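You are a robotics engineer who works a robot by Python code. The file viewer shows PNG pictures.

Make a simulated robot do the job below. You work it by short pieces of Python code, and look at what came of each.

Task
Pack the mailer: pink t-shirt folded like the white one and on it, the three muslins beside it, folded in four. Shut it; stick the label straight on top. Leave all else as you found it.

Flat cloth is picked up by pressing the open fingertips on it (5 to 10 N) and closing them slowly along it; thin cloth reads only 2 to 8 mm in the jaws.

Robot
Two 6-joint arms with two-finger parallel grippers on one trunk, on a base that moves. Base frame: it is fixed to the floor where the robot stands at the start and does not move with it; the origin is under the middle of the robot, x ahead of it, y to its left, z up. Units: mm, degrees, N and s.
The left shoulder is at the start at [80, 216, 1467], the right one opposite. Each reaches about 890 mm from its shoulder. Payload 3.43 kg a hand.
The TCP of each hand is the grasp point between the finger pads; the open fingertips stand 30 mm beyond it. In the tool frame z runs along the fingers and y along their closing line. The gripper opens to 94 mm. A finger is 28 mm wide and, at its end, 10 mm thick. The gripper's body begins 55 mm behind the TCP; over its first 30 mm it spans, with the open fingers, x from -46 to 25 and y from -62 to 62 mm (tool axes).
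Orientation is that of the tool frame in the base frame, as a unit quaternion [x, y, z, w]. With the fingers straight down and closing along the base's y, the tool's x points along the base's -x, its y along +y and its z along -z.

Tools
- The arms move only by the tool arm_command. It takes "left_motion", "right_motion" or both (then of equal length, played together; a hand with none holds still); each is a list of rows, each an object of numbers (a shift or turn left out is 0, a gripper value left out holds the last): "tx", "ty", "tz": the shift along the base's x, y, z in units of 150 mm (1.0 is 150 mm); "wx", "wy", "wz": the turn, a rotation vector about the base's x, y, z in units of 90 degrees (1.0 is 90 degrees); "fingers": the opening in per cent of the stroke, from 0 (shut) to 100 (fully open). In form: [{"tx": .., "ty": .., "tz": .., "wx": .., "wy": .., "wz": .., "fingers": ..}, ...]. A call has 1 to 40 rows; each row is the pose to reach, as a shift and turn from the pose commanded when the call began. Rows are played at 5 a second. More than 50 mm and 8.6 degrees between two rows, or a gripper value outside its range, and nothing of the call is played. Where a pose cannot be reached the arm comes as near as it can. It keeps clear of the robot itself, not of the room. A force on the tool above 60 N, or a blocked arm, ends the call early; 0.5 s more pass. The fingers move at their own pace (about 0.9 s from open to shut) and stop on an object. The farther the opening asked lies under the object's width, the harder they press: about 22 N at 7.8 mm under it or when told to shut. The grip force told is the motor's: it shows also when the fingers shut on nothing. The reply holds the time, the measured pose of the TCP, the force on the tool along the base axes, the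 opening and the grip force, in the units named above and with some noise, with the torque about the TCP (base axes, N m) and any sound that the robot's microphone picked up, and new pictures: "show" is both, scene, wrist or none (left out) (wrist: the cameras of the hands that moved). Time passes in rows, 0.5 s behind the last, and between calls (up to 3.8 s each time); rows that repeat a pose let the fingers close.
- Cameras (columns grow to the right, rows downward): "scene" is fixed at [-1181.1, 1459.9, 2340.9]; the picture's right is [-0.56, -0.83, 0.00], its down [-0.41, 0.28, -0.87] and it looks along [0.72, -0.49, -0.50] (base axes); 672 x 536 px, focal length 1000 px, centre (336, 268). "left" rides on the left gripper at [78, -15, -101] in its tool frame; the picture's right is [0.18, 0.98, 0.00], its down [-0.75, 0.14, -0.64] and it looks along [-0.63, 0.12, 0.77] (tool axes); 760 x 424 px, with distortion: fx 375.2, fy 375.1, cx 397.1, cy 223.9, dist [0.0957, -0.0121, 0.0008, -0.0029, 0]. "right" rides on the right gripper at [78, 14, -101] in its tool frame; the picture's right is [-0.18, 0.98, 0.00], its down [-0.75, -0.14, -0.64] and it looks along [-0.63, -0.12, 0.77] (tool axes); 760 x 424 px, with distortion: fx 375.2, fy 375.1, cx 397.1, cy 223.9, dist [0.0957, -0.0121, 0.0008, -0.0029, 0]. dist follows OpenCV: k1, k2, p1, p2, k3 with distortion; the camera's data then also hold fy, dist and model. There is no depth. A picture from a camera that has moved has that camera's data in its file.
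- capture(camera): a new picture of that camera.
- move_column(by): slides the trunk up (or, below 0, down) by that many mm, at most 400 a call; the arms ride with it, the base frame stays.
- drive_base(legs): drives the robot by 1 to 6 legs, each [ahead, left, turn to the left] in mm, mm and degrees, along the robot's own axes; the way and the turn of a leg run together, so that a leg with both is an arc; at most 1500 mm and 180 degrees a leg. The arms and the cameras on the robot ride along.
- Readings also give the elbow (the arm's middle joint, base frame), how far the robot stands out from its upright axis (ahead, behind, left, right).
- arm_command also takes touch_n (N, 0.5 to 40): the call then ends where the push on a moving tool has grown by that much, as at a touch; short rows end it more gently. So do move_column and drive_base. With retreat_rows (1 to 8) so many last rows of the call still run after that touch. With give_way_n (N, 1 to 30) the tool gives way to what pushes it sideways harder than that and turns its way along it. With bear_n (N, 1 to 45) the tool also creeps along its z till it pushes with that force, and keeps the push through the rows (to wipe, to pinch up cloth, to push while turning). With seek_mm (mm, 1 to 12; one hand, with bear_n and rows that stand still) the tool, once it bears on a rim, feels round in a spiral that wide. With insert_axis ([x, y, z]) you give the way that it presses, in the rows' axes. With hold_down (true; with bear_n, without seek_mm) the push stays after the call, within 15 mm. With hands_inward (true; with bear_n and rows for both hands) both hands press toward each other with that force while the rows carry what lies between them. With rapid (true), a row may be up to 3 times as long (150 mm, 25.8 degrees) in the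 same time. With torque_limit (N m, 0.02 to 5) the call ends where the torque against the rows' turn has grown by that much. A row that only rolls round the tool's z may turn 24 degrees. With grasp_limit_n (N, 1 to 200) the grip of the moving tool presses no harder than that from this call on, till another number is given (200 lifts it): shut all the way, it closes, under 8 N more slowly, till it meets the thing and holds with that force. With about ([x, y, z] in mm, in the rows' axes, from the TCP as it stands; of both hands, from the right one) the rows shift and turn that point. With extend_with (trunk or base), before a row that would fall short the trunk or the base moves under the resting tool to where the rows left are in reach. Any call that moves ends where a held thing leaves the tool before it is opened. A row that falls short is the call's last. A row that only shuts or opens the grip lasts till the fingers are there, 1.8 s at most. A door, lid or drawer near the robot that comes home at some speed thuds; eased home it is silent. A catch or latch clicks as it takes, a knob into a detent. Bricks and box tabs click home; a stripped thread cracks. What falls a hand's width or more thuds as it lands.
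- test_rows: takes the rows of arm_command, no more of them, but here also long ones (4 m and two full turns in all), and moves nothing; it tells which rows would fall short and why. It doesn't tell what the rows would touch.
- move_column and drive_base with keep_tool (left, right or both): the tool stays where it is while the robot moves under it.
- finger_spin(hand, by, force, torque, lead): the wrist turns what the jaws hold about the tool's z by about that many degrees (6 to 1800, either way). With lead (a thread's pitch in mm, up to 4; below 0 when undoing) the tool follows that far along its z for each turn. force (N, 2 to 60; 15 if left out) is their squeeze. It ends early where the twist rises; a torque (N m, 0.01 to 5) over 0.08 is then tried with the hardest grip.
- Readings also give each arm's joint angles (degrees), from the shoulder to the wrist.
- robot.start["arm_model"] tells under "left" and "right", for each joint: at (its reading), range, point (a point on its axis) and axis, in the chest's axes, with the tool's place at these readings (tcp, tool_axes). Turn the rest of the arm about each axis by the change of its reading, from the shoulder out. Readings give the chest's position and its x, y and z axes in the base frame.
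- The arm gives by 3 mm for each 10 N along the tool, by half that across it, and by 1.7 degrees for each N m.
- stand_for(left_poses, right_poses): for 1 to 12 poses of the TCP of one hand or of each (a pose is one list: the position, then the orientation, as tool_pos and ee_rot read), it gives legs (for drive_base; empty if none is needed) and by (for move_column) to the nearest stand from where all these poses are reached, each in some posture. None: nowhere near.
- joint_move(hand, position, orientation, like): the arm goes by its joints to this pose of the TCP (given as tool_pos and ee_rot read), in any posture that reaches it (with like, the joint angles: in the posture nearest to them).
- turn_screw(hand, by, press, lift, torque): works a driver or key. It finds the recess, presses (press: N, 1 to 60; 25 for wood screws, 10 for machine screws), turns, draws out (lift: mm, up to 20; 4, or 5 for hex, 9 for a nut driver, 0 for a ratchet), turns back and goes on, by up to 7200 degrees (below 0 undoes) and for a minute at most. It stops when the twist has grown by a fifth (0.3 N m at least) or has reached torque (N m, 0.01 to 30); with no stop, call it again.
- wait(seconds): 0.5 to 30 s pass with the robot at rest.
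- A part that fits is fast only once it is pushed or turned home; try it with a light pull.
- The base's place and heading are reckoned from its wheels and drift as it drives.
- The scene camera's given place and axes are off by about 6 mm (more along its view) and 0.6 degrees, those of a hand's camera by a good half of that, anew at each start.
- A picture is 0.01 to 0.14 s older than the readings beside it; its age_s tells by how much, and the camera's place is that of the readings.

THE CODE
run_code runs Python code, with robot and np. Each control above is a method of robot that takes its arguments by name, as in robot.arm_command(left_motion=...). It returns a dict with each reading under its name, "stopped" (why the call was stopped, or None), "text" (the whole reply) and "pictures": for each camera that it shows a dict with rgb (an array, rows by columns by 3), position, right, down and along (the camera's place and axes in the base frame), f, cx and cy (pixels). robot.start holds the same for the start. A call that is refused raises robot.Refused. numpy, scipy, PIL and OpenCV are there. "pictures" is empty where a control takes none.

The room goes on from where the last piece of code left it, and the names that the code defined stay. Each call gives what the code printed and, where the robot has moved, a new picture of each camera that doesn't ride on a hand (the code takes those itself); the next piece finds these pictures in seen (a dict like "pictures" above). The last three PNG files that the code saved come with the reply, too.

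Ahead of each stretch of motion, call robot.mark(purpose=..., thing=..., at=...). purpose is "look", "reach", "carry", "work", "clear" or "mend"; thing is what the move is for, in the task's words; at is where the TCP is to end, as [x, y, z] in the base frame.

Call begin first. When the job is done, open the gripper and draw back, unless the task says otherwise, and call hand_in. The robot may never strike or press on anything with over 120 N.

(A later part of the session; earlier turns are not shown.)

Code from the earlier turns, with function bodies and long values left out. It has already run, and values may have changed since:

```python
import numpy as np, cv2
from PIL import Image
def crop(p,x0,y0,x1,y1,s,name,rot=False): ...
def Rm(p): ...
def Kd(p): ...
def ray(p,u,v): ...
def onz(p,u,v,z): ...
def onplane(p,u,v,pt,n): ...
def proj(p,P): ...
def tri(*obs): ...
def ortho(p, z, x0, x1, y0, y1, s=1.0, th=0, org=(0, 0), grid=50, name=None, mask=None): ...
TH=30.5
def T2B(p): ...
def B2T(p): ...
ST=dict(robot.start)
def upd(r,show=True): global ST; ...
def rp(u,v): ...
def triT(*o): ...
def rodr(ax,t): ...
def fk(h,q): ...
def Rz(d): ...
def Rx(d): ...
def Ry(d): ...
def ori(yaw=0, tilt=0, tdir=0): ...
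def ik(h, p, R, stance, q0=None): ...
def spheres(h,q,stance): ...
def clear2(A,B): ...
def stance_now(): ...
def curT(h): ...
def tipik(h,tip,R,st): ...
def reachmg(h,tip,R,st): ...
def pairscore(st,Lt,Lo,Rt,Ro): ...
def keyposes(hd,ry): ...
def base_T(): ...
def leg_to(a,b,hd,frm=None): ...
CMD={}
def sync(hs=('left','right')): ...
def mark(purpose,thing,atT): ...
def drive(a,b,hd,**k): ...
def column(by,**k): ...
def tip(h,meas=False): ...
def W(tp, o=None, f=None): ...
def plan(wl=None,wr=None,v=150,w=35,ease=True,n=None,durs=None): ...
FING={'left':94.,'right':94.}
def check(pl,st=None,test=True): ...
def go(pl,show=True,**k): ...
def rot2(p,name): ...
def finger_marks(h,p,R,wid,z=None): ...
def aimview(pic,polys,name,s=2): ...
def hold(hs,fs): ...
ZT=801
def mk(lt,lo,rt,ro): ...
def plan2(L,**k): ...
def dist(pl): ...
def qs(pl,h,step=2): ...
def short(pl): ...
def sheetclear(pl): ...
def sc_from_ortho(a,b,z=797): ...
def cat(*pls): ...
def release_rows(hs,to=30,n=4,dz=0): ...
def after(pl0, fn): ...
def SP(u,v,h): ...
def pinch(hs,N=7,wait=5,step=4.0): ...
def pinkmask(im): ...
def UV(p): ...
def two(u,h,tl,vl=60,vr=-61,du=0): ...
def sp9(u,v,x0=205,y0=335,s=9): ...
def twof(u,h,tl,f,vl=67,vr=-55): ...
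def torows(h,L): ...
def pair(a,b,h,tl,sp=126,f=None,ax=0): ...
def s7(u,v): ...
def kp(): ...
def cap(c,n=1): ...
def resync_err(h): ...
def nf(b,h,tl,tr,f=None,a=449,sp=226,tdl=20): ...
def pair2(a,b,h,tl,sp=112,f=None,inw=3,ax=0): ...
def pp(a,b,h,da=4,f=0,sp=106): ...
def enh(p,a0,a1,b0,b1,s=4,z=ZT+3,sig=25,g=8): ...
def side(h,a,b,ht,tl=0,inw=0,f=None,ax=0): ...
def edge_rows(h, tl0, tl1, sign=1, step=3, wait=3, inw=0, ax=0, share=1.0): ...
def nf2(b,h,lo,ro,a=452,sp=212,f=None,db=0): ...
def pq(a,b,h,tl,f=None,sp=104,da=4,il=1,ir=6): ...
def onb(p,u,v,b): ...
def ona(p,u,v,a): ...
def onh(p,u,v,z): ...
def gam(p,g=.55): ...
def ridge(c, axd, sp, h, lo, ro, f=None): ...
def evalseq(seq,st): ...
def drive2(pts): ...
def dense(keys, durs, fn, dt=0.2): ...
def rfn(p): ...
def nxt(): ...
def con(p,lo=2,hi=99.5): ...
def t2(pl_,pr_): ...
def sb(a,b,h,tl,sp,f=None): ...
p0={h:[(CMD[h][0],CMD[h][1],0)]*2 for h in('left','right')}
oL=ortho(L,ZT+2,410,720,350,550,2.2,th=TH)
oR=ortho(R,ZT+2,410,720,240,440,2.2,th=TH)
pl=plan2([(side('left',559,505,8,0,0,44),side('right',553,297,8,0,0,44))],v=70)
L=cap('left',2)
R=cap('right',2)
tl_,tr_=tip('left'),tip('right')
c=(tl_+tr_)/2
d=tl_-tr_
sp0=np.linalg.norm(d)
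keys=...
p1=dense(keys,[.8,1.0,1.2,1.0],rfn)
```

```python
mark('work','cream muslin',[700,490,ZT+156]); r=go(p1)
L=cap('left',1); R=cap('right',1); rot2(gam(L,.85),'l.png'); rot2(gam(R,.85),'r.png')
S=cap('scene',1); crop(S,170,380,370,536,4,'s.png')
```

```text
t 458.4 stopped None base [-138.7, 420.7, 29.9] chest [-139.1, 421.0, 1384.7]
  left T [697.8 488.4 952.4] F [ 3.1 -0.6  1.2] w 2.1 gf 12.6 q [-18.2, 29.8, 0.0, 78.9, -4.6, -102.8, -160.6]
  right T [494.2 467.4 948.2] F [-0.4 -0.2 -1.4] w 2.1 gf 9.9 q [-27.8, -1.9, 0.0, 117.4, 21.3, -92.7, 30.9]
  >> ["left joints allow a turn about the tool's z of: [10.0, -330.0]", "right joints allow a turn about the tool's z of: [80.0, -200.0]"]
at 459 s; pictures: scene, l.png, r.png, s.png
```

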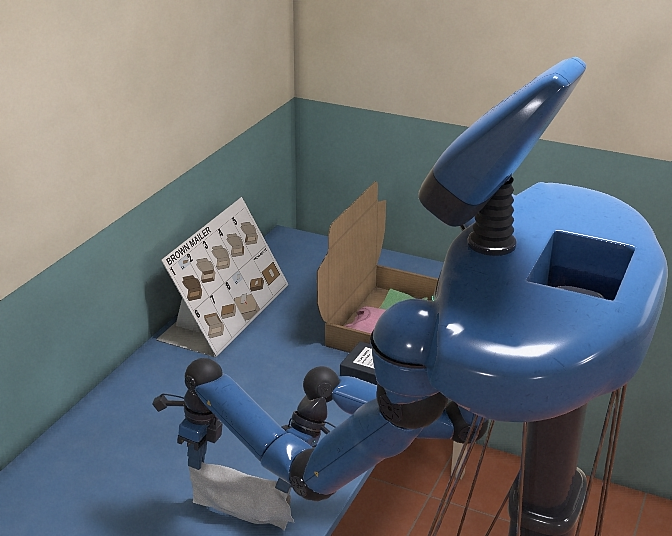

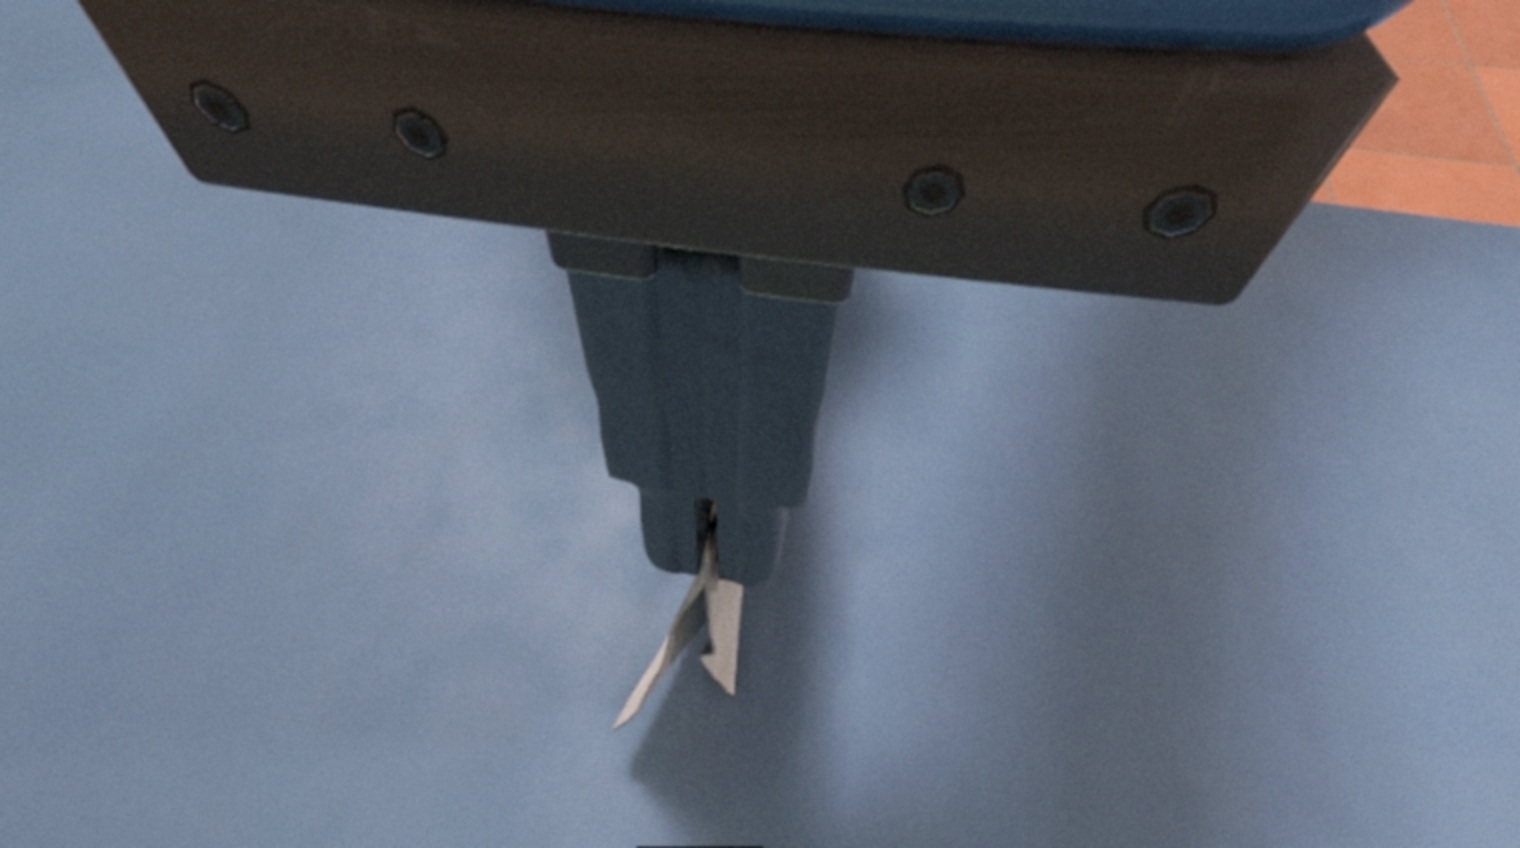

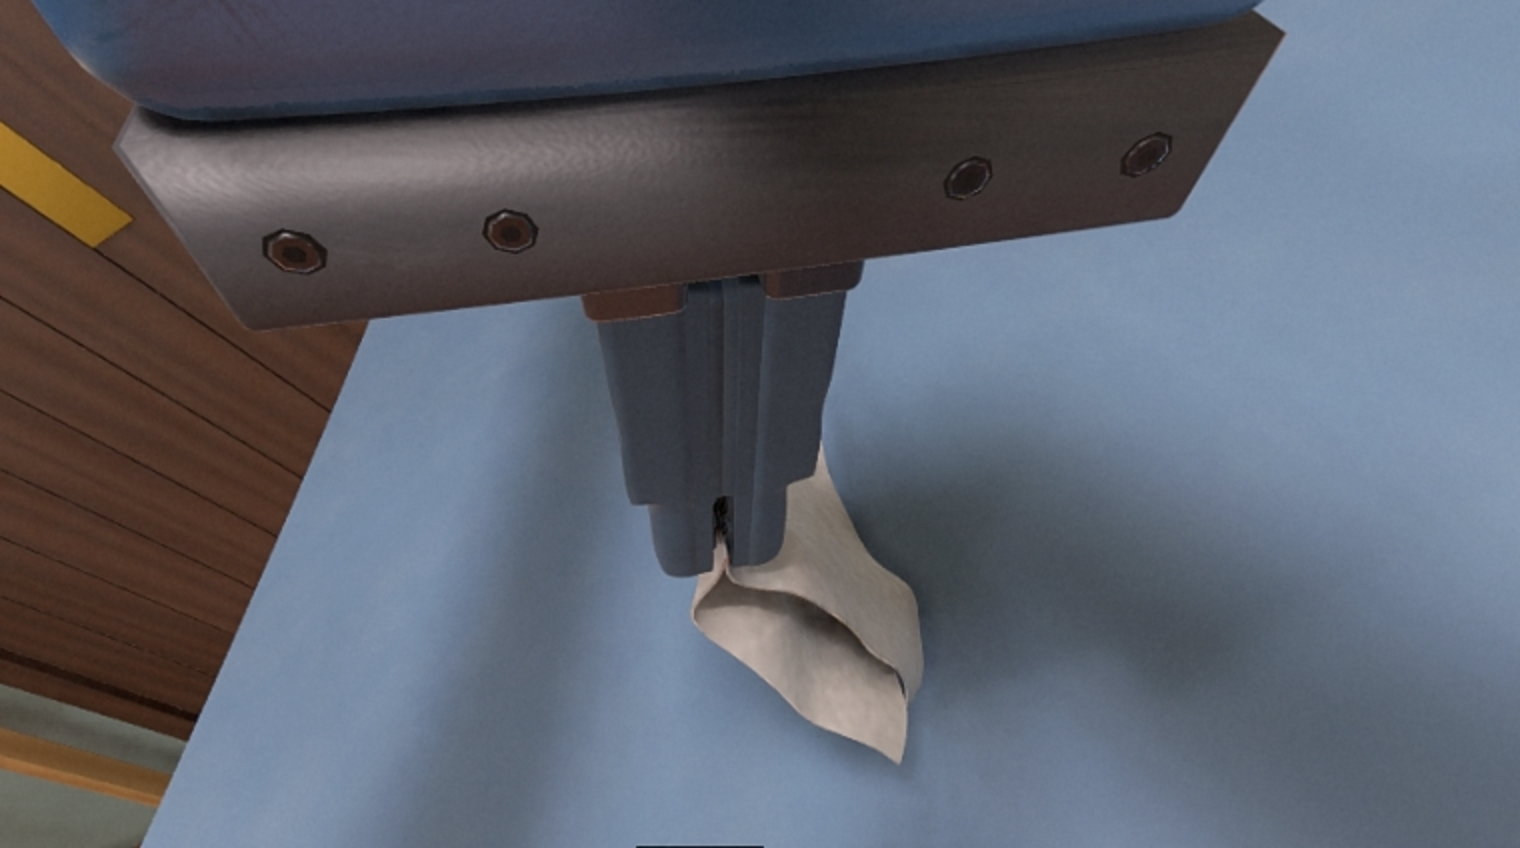

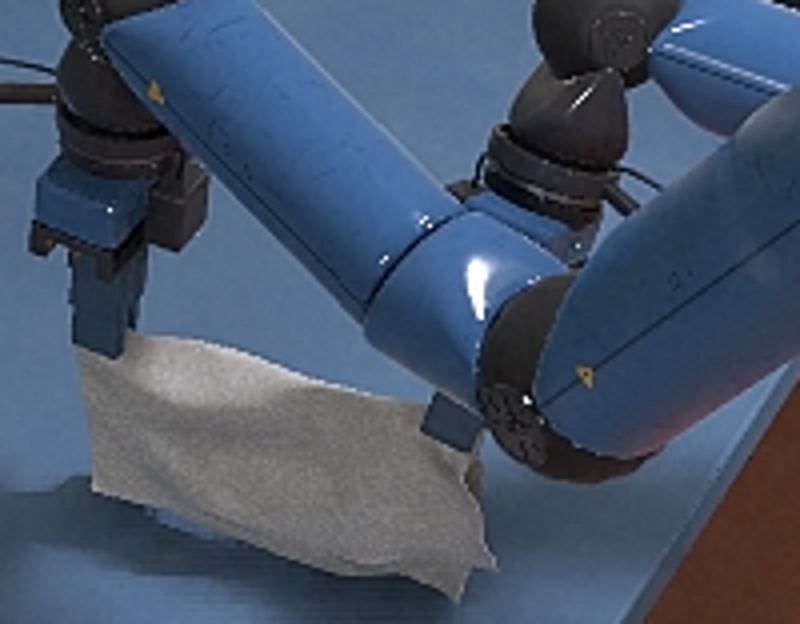

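```python
import inspect
print(CMD, FING)
print(tip('left'), tip('right'))
```

```text
{'left': (array([697.1, 488.5, 956.8]), array([[ 1. ,  0. ,  0.1],
       [ 0. , -1. ,  0. ],
       [ 0.1, -0. , -1. ]])), 'right': (array([494.7, 468. , 952.9]), array([[-1. , -0.1,  0.1],
       [ 0. ,  0.9,  0.5],
       [-0.2,  0.5, -0.9]]))} {'left': np.float64(0.0), 'right': np.float64(0.0)}
[700.8 489.5 927. ] [499.2 482.5 927. ]
at 459 s; pictures: none, as the robot has not moved
```

```python
pl_=cap('left',3); pr_=cap('right',3); ps=cap('scene',3)
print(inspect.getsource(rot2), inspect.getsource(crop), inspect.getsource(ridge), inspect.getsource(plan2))
rot2(pl_,'/tmp/l.png'); rot2(pr_,'/tmp/r.png')
Image.fromarray(ps['rgb']).resize((1344,1072),Image.BICUBIC).save('/tmp/s.png')
print({k:ST[k] for k in ST if 'open' in k or 'grip' in k or 'force' in k})
```

```text
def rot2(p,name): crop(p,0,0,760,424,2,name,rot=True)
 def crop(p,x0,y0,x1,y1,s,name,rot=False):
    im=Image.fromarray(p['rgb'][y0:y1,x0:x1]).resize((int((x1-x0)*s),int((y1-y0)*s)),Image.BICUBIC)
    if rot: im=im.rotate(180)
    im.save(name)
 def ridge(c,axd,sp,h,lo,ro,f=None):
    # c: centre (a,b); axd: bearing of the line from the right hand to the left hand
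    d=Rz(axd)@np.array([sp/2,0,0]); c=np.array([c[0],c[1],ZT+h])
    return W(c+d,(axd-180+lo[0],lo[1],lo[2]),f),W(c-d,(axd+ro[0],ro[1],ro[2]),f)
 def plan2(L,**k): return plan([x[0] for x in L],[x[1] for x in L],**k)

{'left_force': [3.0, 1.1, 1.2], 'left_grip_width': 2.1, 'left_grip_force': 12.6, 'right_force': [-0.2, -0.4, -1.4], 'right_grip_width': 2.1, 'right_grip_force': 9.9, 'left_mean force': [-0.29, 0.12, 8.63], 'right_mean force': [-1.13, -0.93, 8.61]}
at 459 s; pictures: l.png, r.png, s.png
```

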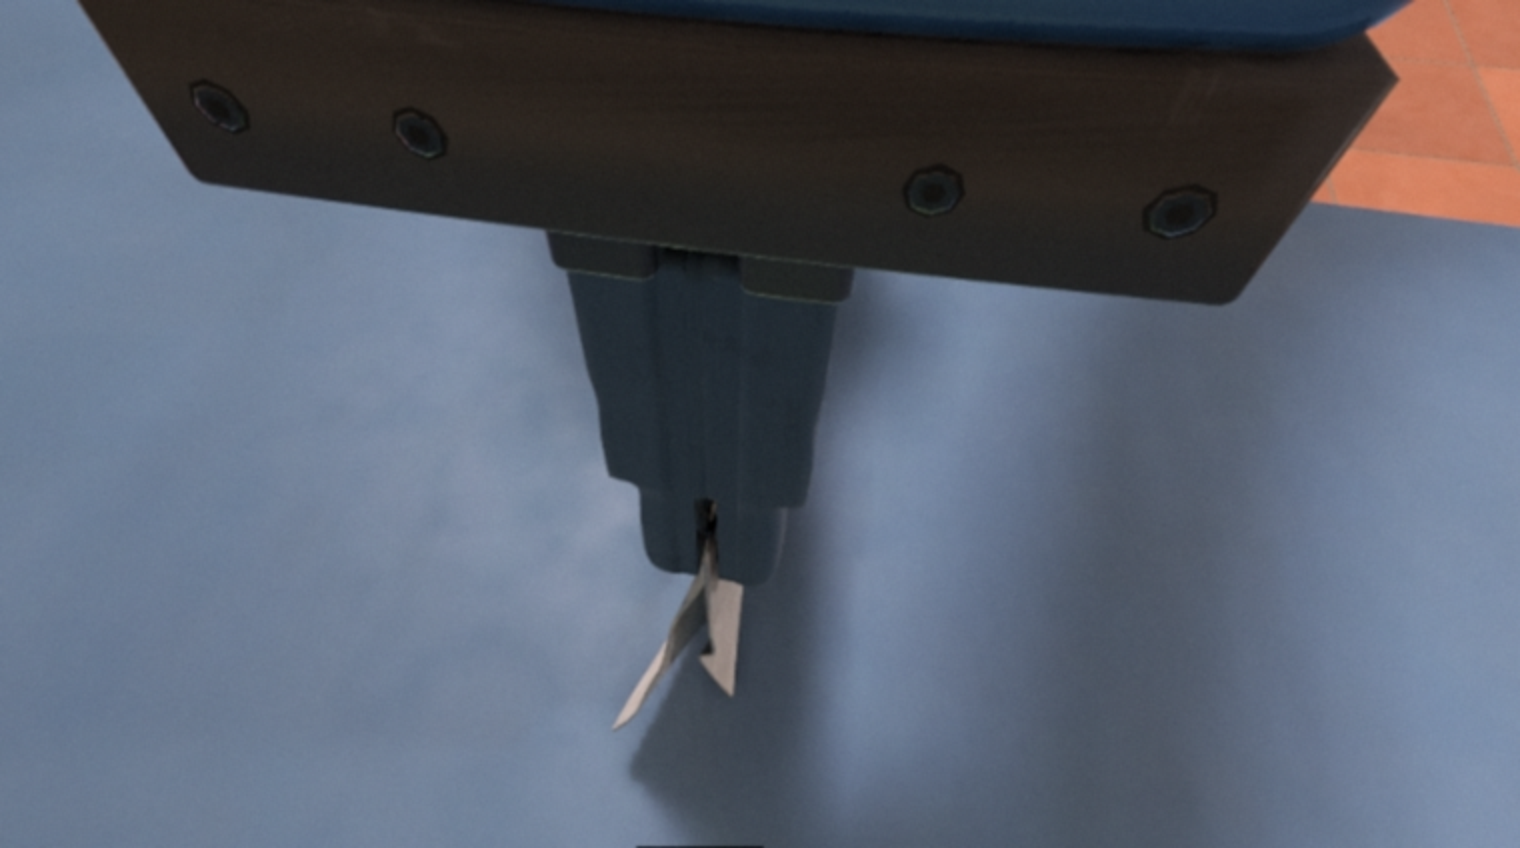

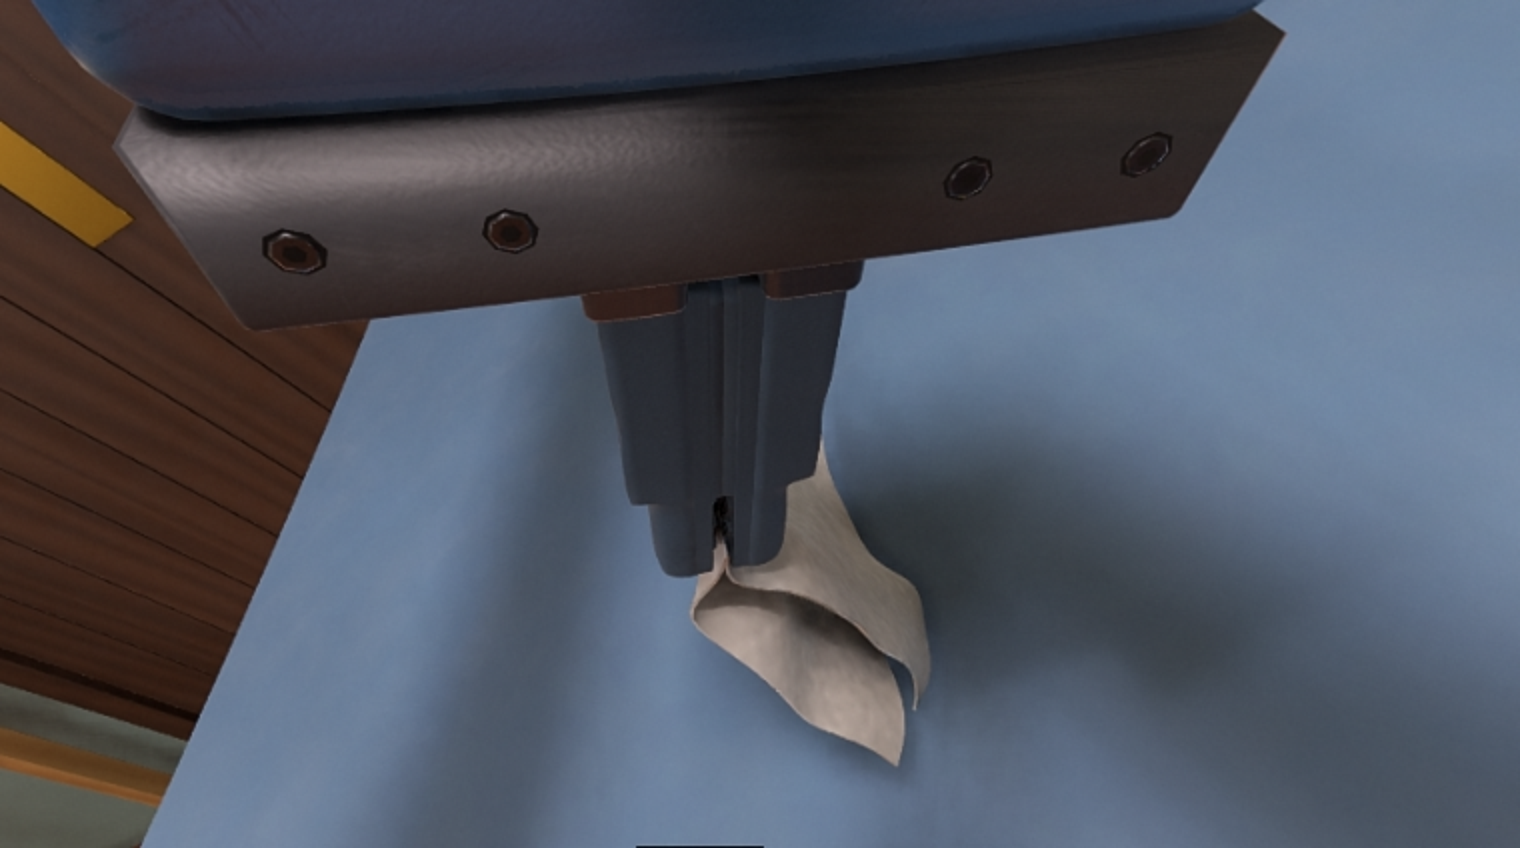

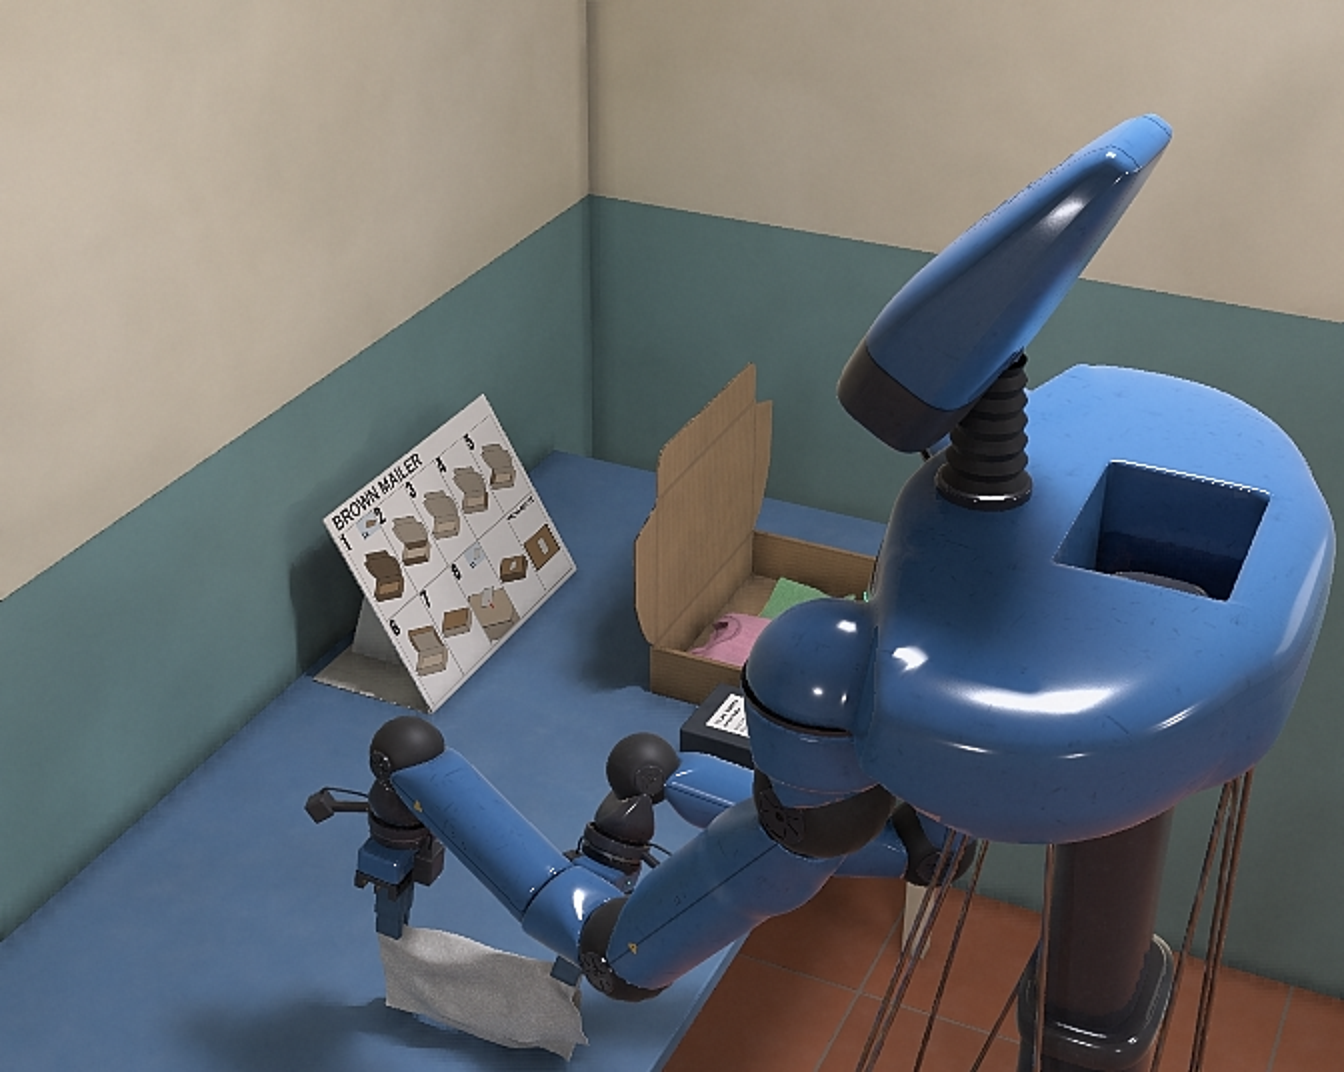

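```python
keys=[[600,486,2,202,126,7,2,9,29],[598,472,0,202,102,7,2,7,28],[598,435,0,202,90,7,2,6,25],[598,392,0,203,66,8,2,4,21],[598,356,0,204,30,10,2,2,16],[598,334,0,205,11,12,2,0,13]]
pl=dense(keys,[.45,.5,.6,.65,.55],rfn)
check(pl)
```

```text
left N 16 min margin 11 at 0 max step 15.8 0.9
right N 16 min margin 17 at 8 max step 15.2 1.6
min arm clearance 29 at 0
every row is in reach
at 459 s; pictures: scene
```

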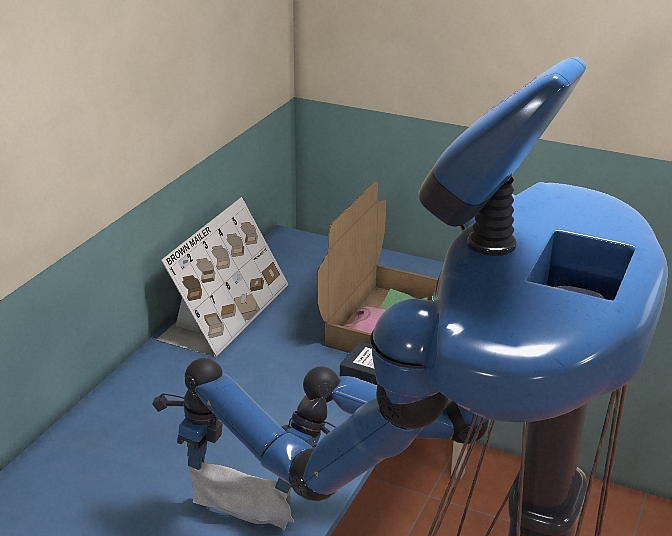

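```python
mark('work','cream muslin: first fold',[598,334,ZT+41])
r=go(pl)
pl_=cap('left',3); pr_=cap('right',3); ps=cap('scene',3)
rot2(pl_,'/tmp/l.png'); rot2(pr_,'/tmp/r.png')
crop(ps,130,340,400,536,4,'/tmp/s.png')
```

```text
t 462.6 stopped None base [-138.7, 420.7, 29.9] chest [-139.2, 421.0, 1384.7]
  left T [694.5 333.1 836.9] F [ 0.9  0.5 -0.7] w 2.4 gf 12.4 q [-33.7, 43.2, 0.0, 33.7, -9.4, -68.4, -142.6]
  right T [494.8 326.8 836.7] F [-0.8  0.6 -1. ] w 2.4 gf 10.8 q [-11.5, -4.4, 0.0, 103.9, 13.1, -96.6, 13.2]
  >> ["left joints allow a turn about the tool's z of: [30.0, -310.0]", "right joints allow a turn about the tool's z of: [160.0, -180.0]"]
at 463 s; pictures: scene, l.png, r.png, s.png
```

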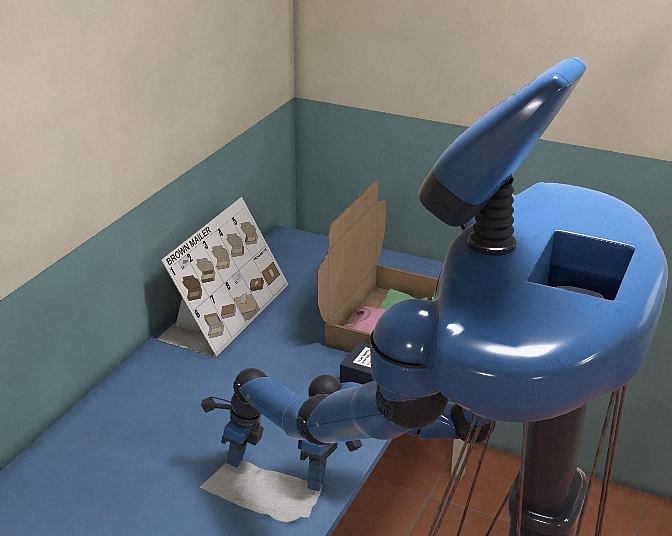

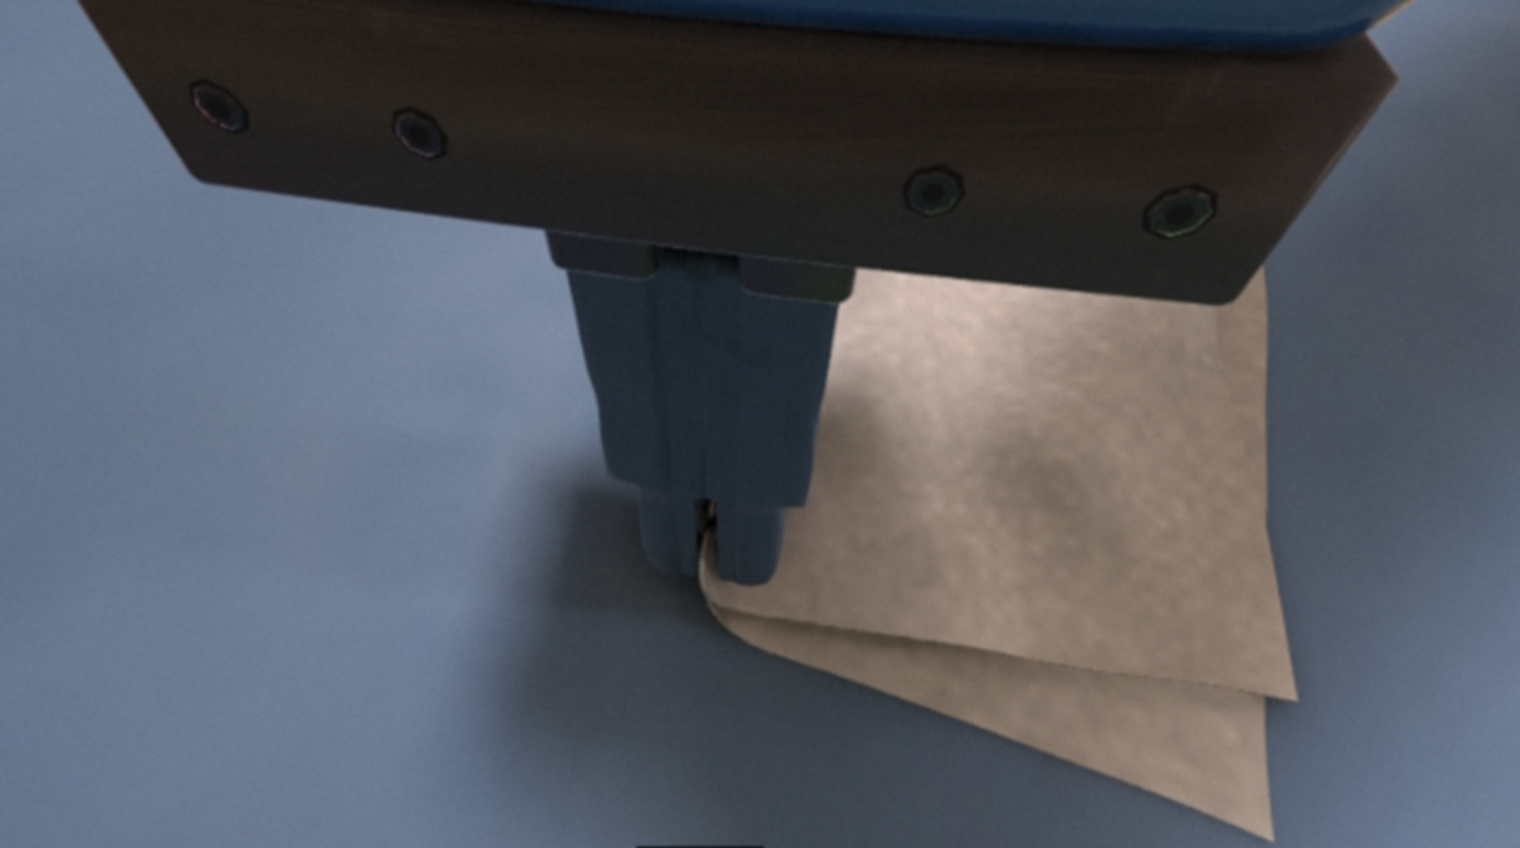

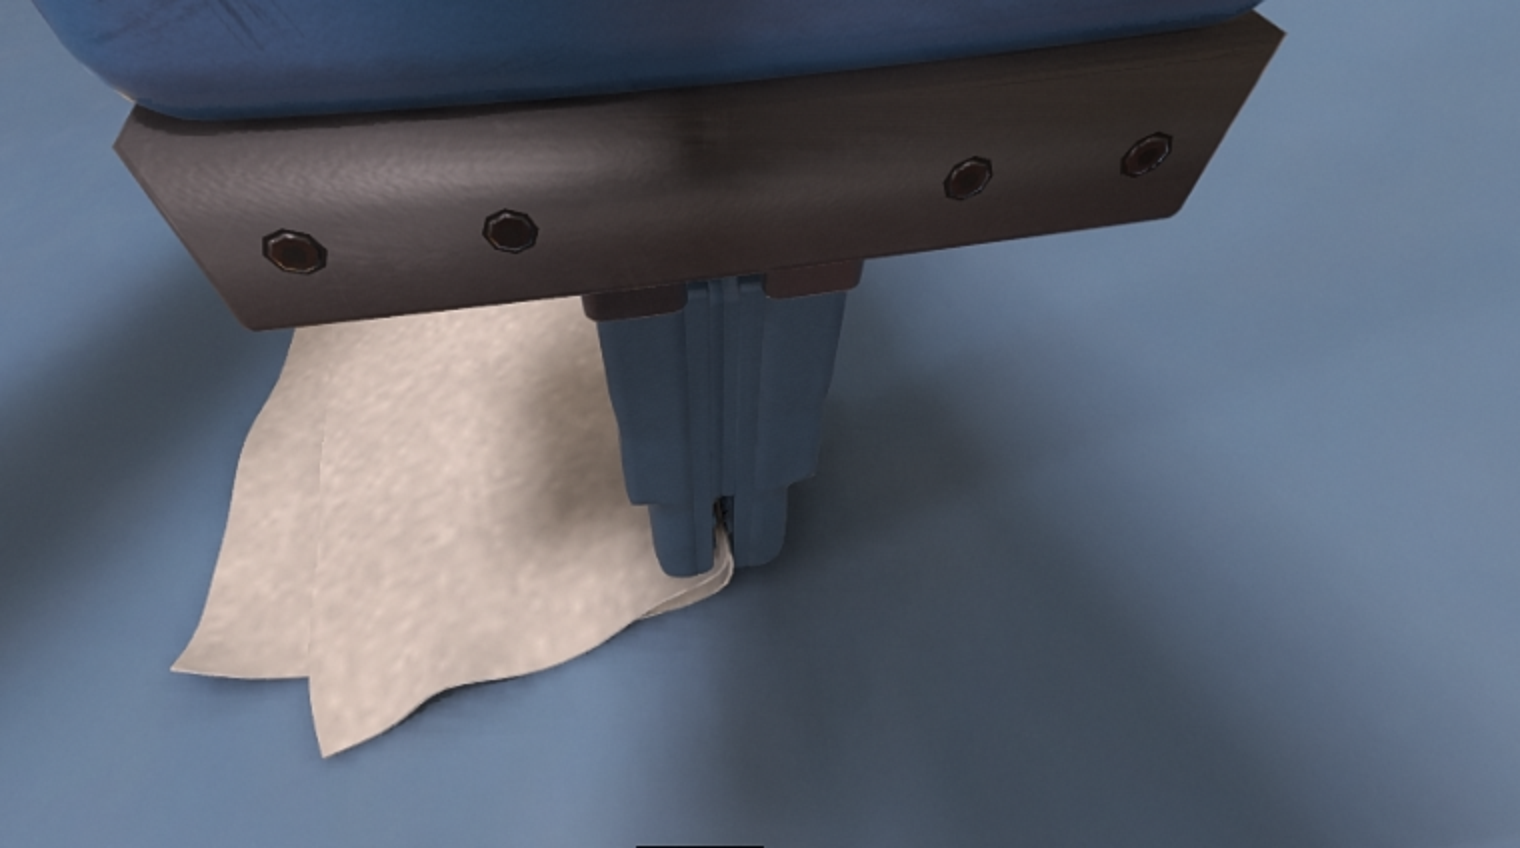

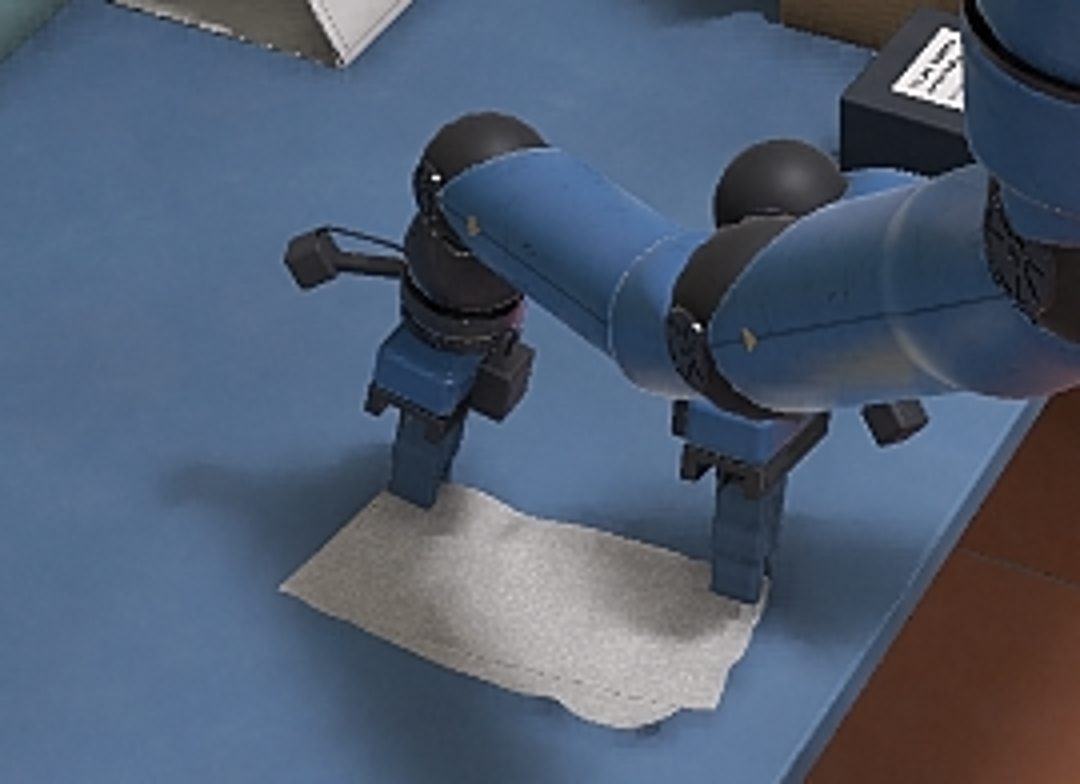

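```python
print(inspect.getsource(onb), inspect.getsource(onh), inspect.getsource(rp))
z=ZT+2
for n,(u,v) in dict(top_far=(1298,701),low_far=(1273,840),fold_far=(715,612)).items(): print(n,onh(pl_,*rp(u,v),z).round(0))
for n,(u,v) in dict(top_near=(324,757),low_near=(170,670),fold_near=(730,585),low_mid=(243,445),low_mid2=(296,328),top_mid=(325,360)).items(): print(n,onh(pr_,*rp(u,v),z).round(0))
a=ortho(pl_,z,440,780,280,520,2.5,th=TH); b=ortho(pr_,z,440,780,280,520,2.5,th=TH); c=ortho(ps,z,440,780,280,520,2.5,th=TH)
Image.fromarray(np.hstack([a,b,c])).save('/tmp/o.png')
```

```text
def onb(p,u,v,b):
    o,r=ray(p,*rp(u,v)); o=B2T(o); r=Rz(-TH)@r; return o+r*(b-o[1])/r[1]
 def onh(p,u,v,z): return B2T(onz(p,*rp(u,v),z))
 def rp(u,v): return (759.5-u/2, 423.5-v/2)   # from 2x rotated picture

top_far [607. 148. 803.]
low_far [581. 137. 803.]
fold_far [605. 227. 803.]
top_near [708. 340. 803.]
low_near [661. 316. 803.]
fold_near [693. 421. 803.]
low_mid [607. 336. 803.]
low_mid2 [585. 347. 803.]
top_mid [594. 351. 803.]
at 463 s; pictures: o.png
```

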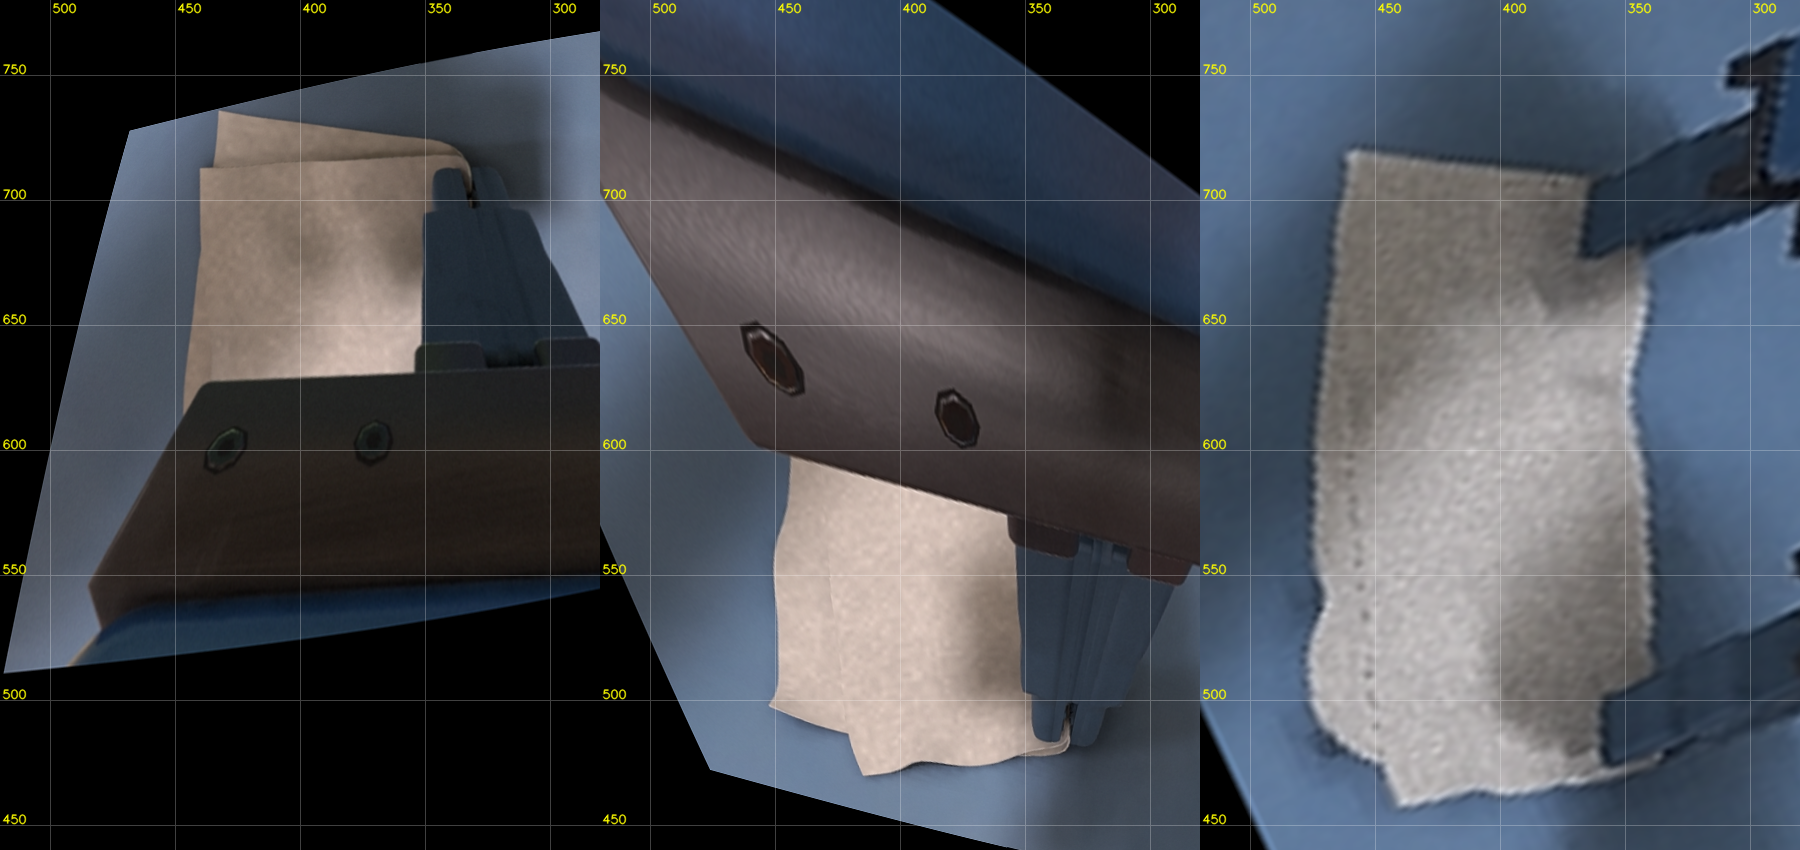

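```python
z=ZT+2
for n,(u,v) in dict(top_far=(1298,701),low_far=(1273,840),fold_far=(715,612)).items(): print(n,onh(pl_,u,v,z).round(0))
for n,(u,v) in dict(top_near=(324,757),low_near=(170,670),fold_near=(730,585),low_mid=(243,445),low_mid2=(296,328),top_mid=(325,360),top_2=(310,676),e1=(440,690),e2=(560,660)).items(): print(n,onh(pr_,u,v,z).round(0))
print(tip('left'),tip('right'),stance_now())
def Rw(a,b,h,tx,ty,f=None,yaw=0): return W([a,b,ZT+h],(yaw,np.hypot(tx,ty),np.degrees(np.arctan2(ty,tx))),f)
wr=[Rw(495.5,331,12,0,13,12),Rw(495.5,322,13,0,13,22),Rw(495,318,16,0,12,26),Rw(493,330,42,0,9,34),Rw(490,368,40,0,3,40),Rw(488,386,22,0,0,40),Rw(488,386,7,0,0,40)]
pl=plan(None,wr,durs=[.4,.4,.25,.4,.4,.35,.35]); check(pl)
```

```text
top_far [713. 440. 803.]
low_far [735. 432. 803.]
fold_far [719. 336. 803.]
top_near [470. 415. 803.]
low_near [498. 452. 803.]
fold_near [479. 334. 803.]
low_mid [556. 451. 803.]
low_mid2 [597. 444. 803.]
top_mid [580. 432. 803.]
top_2 [487. 420. 803.]
e1 [476. 393. 803.]
e2 [474. 369. 803.]
[700.5 334.  812. ] [495.5 334.  812. ] (np.float64(93.73487167299604), np.float64(433.39521667001236), -0.6000000000000014, np.float64(1384.7))
right N 15 min margin 10 at 9 max step 22.0 2.8
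min arm clearance -27 at 11
right hand would fall short: row 11, 12, 13, 14, 15 (row 11: the arm would meet the other arm; short by 17.0 mm and 2.0 degrees; the last pose is in reach with the trunk moved by 50.0 mm; with extend_with the robot looks for a place from which the rows are in reach)
at 463 s; pictures: scene
```

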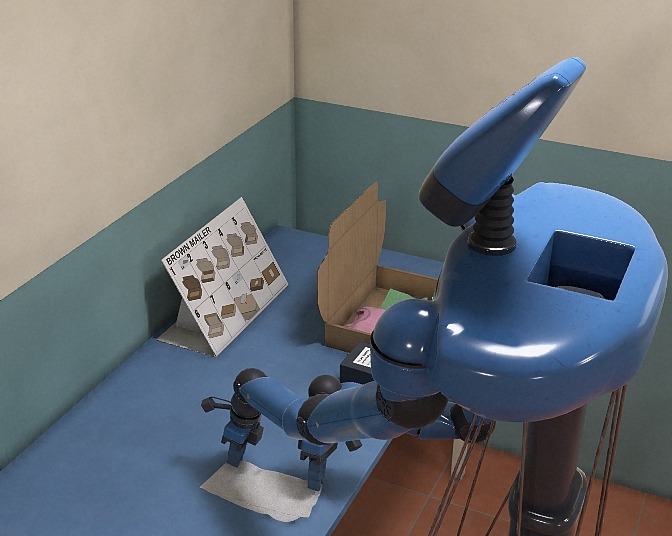

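```python
rel=[[598,331,0,205,12,12,2,0,13,12],[598,322,0,205,13,12,2,0,13,22],[598,316,0,205,15,12,2,0,12,24]]
L=[rfn(k) for k in rel]
wl=[x[0] for x in L]; wr=[x[1] for x in L]
for la,lb,lh in [(650,470,70),(660,480,70),(640,470,60)]:
    wl2=wl+[W([698,330,ZT+48],(-174,11,10),32),W([684,400,ZT+66],(-148,8,10),50),W([668,450,ZT+70],(-116,4,10),68),side('left',la,lb,lh,0,0,80)]
    wr2=wr+[Rw(494,321,40,0,11,30),Rw(491,350,40,0,7,36),Rw(489,378,30,0,2,40),Rw(488,386,14,0,0,40)]
    pl=plan(wl2,wr2,durs=[.4,.4,.25,.45,.75,.85,.7]); check(pl)
```

```text
left N 21 min margin 12 at 20 max step 22.1 7.3
right N 21 min margin 11 at 8 max step 14.1 1.1
min arm clearance 46 at 6
every row is in reach
left N 21 min margin 13 at 20 max step 22.1 7.3
right N 21 min margin 11 at 8 max step 14.1 1.1
min arm clearance 46 at 6
every row is in reach
left N 21 min margin 13 at 20 max step 22.1 7.3
right N 21 min margin 11 at 8 max step 14.1 1.1
min arm clearance 46 at 6
every row is in reach
at 463 s; pictures: scene
```

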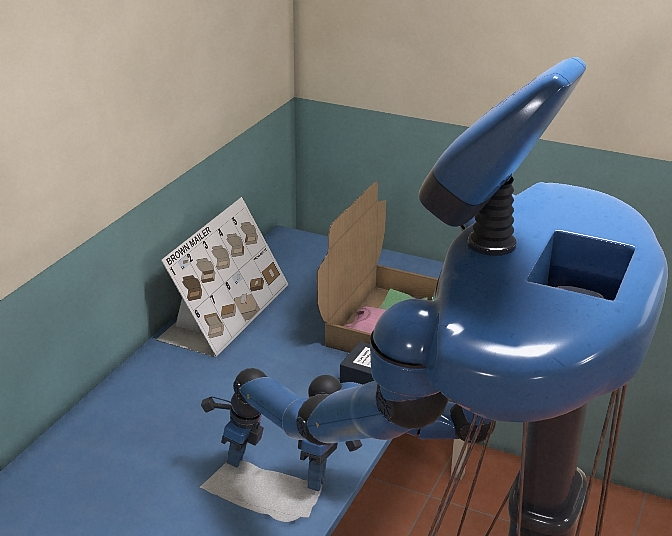

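```python
st=stance_now()
def clr2(wL,wR,st=None):
    st=st or stance_now(); sp={}
    for h,w in(('left',wL),('right',wR)):
        q,m=ik(h,w[0]-30*w[1][:,2],w[1],st); sp[h]=spheres(h,q,st)
    return round(clear2(sp['left'],sp['right']))
for la,lb,lh in [(640,470,60),(655,480,60),(670,480,60)]:
    print(la,lb,clr2(side('left',la,lb,lh,0,0,80),Rw(510,425,5,0,0,40,-9)))
la,lb,lh=660,478,60
wl2=wl+[W([698,330,ZT+48],(-174,11,10),32),W([684,400,ZT+62],(-148,8,10),50),W([670,452,ZT+64],(-116,4,10),68),side('left',la,lb,lh,0,0,80)]
pl=plan(wl2,wr2,durs=[.4,.4,.25,.45,.75,.85,.7]); check(pl)
mark('clear','cream muslin: let go of the fold',[697,316,ZT+45])
go({h:pl[h][:8] for h in pl},show=False) if False else None
mark('mend','cream muslin: top corner lies askew',[488,386,ZT+44])
r=go(pl)
pl_=cap('left',3); pr_=cap('right',3); ps=cap('scene',3)
rot2(pl_,'/tmp/l.png'); rot2(pr_,'/tmp/r.png')
a=ortho(pl_,z,440,780,280,520,2.5,th=TH); b=ortho(pr_,z,440,780,280,520,2.5,th=TH); c=ortho(ps,z,440,780,280,520,2.5,th=TH)
Image.fromarray(np.hstack([a,b,c])).save('/tmp/o.png')
```

```text
640 470 17
655 480 28
670 480 31
left N 21 min margin 15 at 19 max step 21.9 7.3
right N 21 min margin 11 at 8 max step 14.1 1.1
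min arm clearance 46 at 6
every row is in reach
t 467.7 stopped None base [-138.7, 420.7, 29.9] chest [-139.1, 421.2, 1384.7]
  left T [660.4 478.6 886. ] F [ 0.5 -0.8  1.2] w 81.2 gf 0.1 q [-18.8, 26.5, 0.0, 72.8, 0.0, -99.4, -70.6]
  right T [488.1 385.5 840.1] F [-1.5  0.1 -0.8] w 39.5 gf 0.1 q [-28.3, 0.1, 0.0, 100.6, 0.4, -100.4, 28.2]
  >> ["left joints allow a turn about the tool's z of: [100.0, -240.0]", "right joints allow a turn about the tool's z of: [140.0, -200.0]"]
at 468 s; pictures: scene, l.png, r.png, o.png
```

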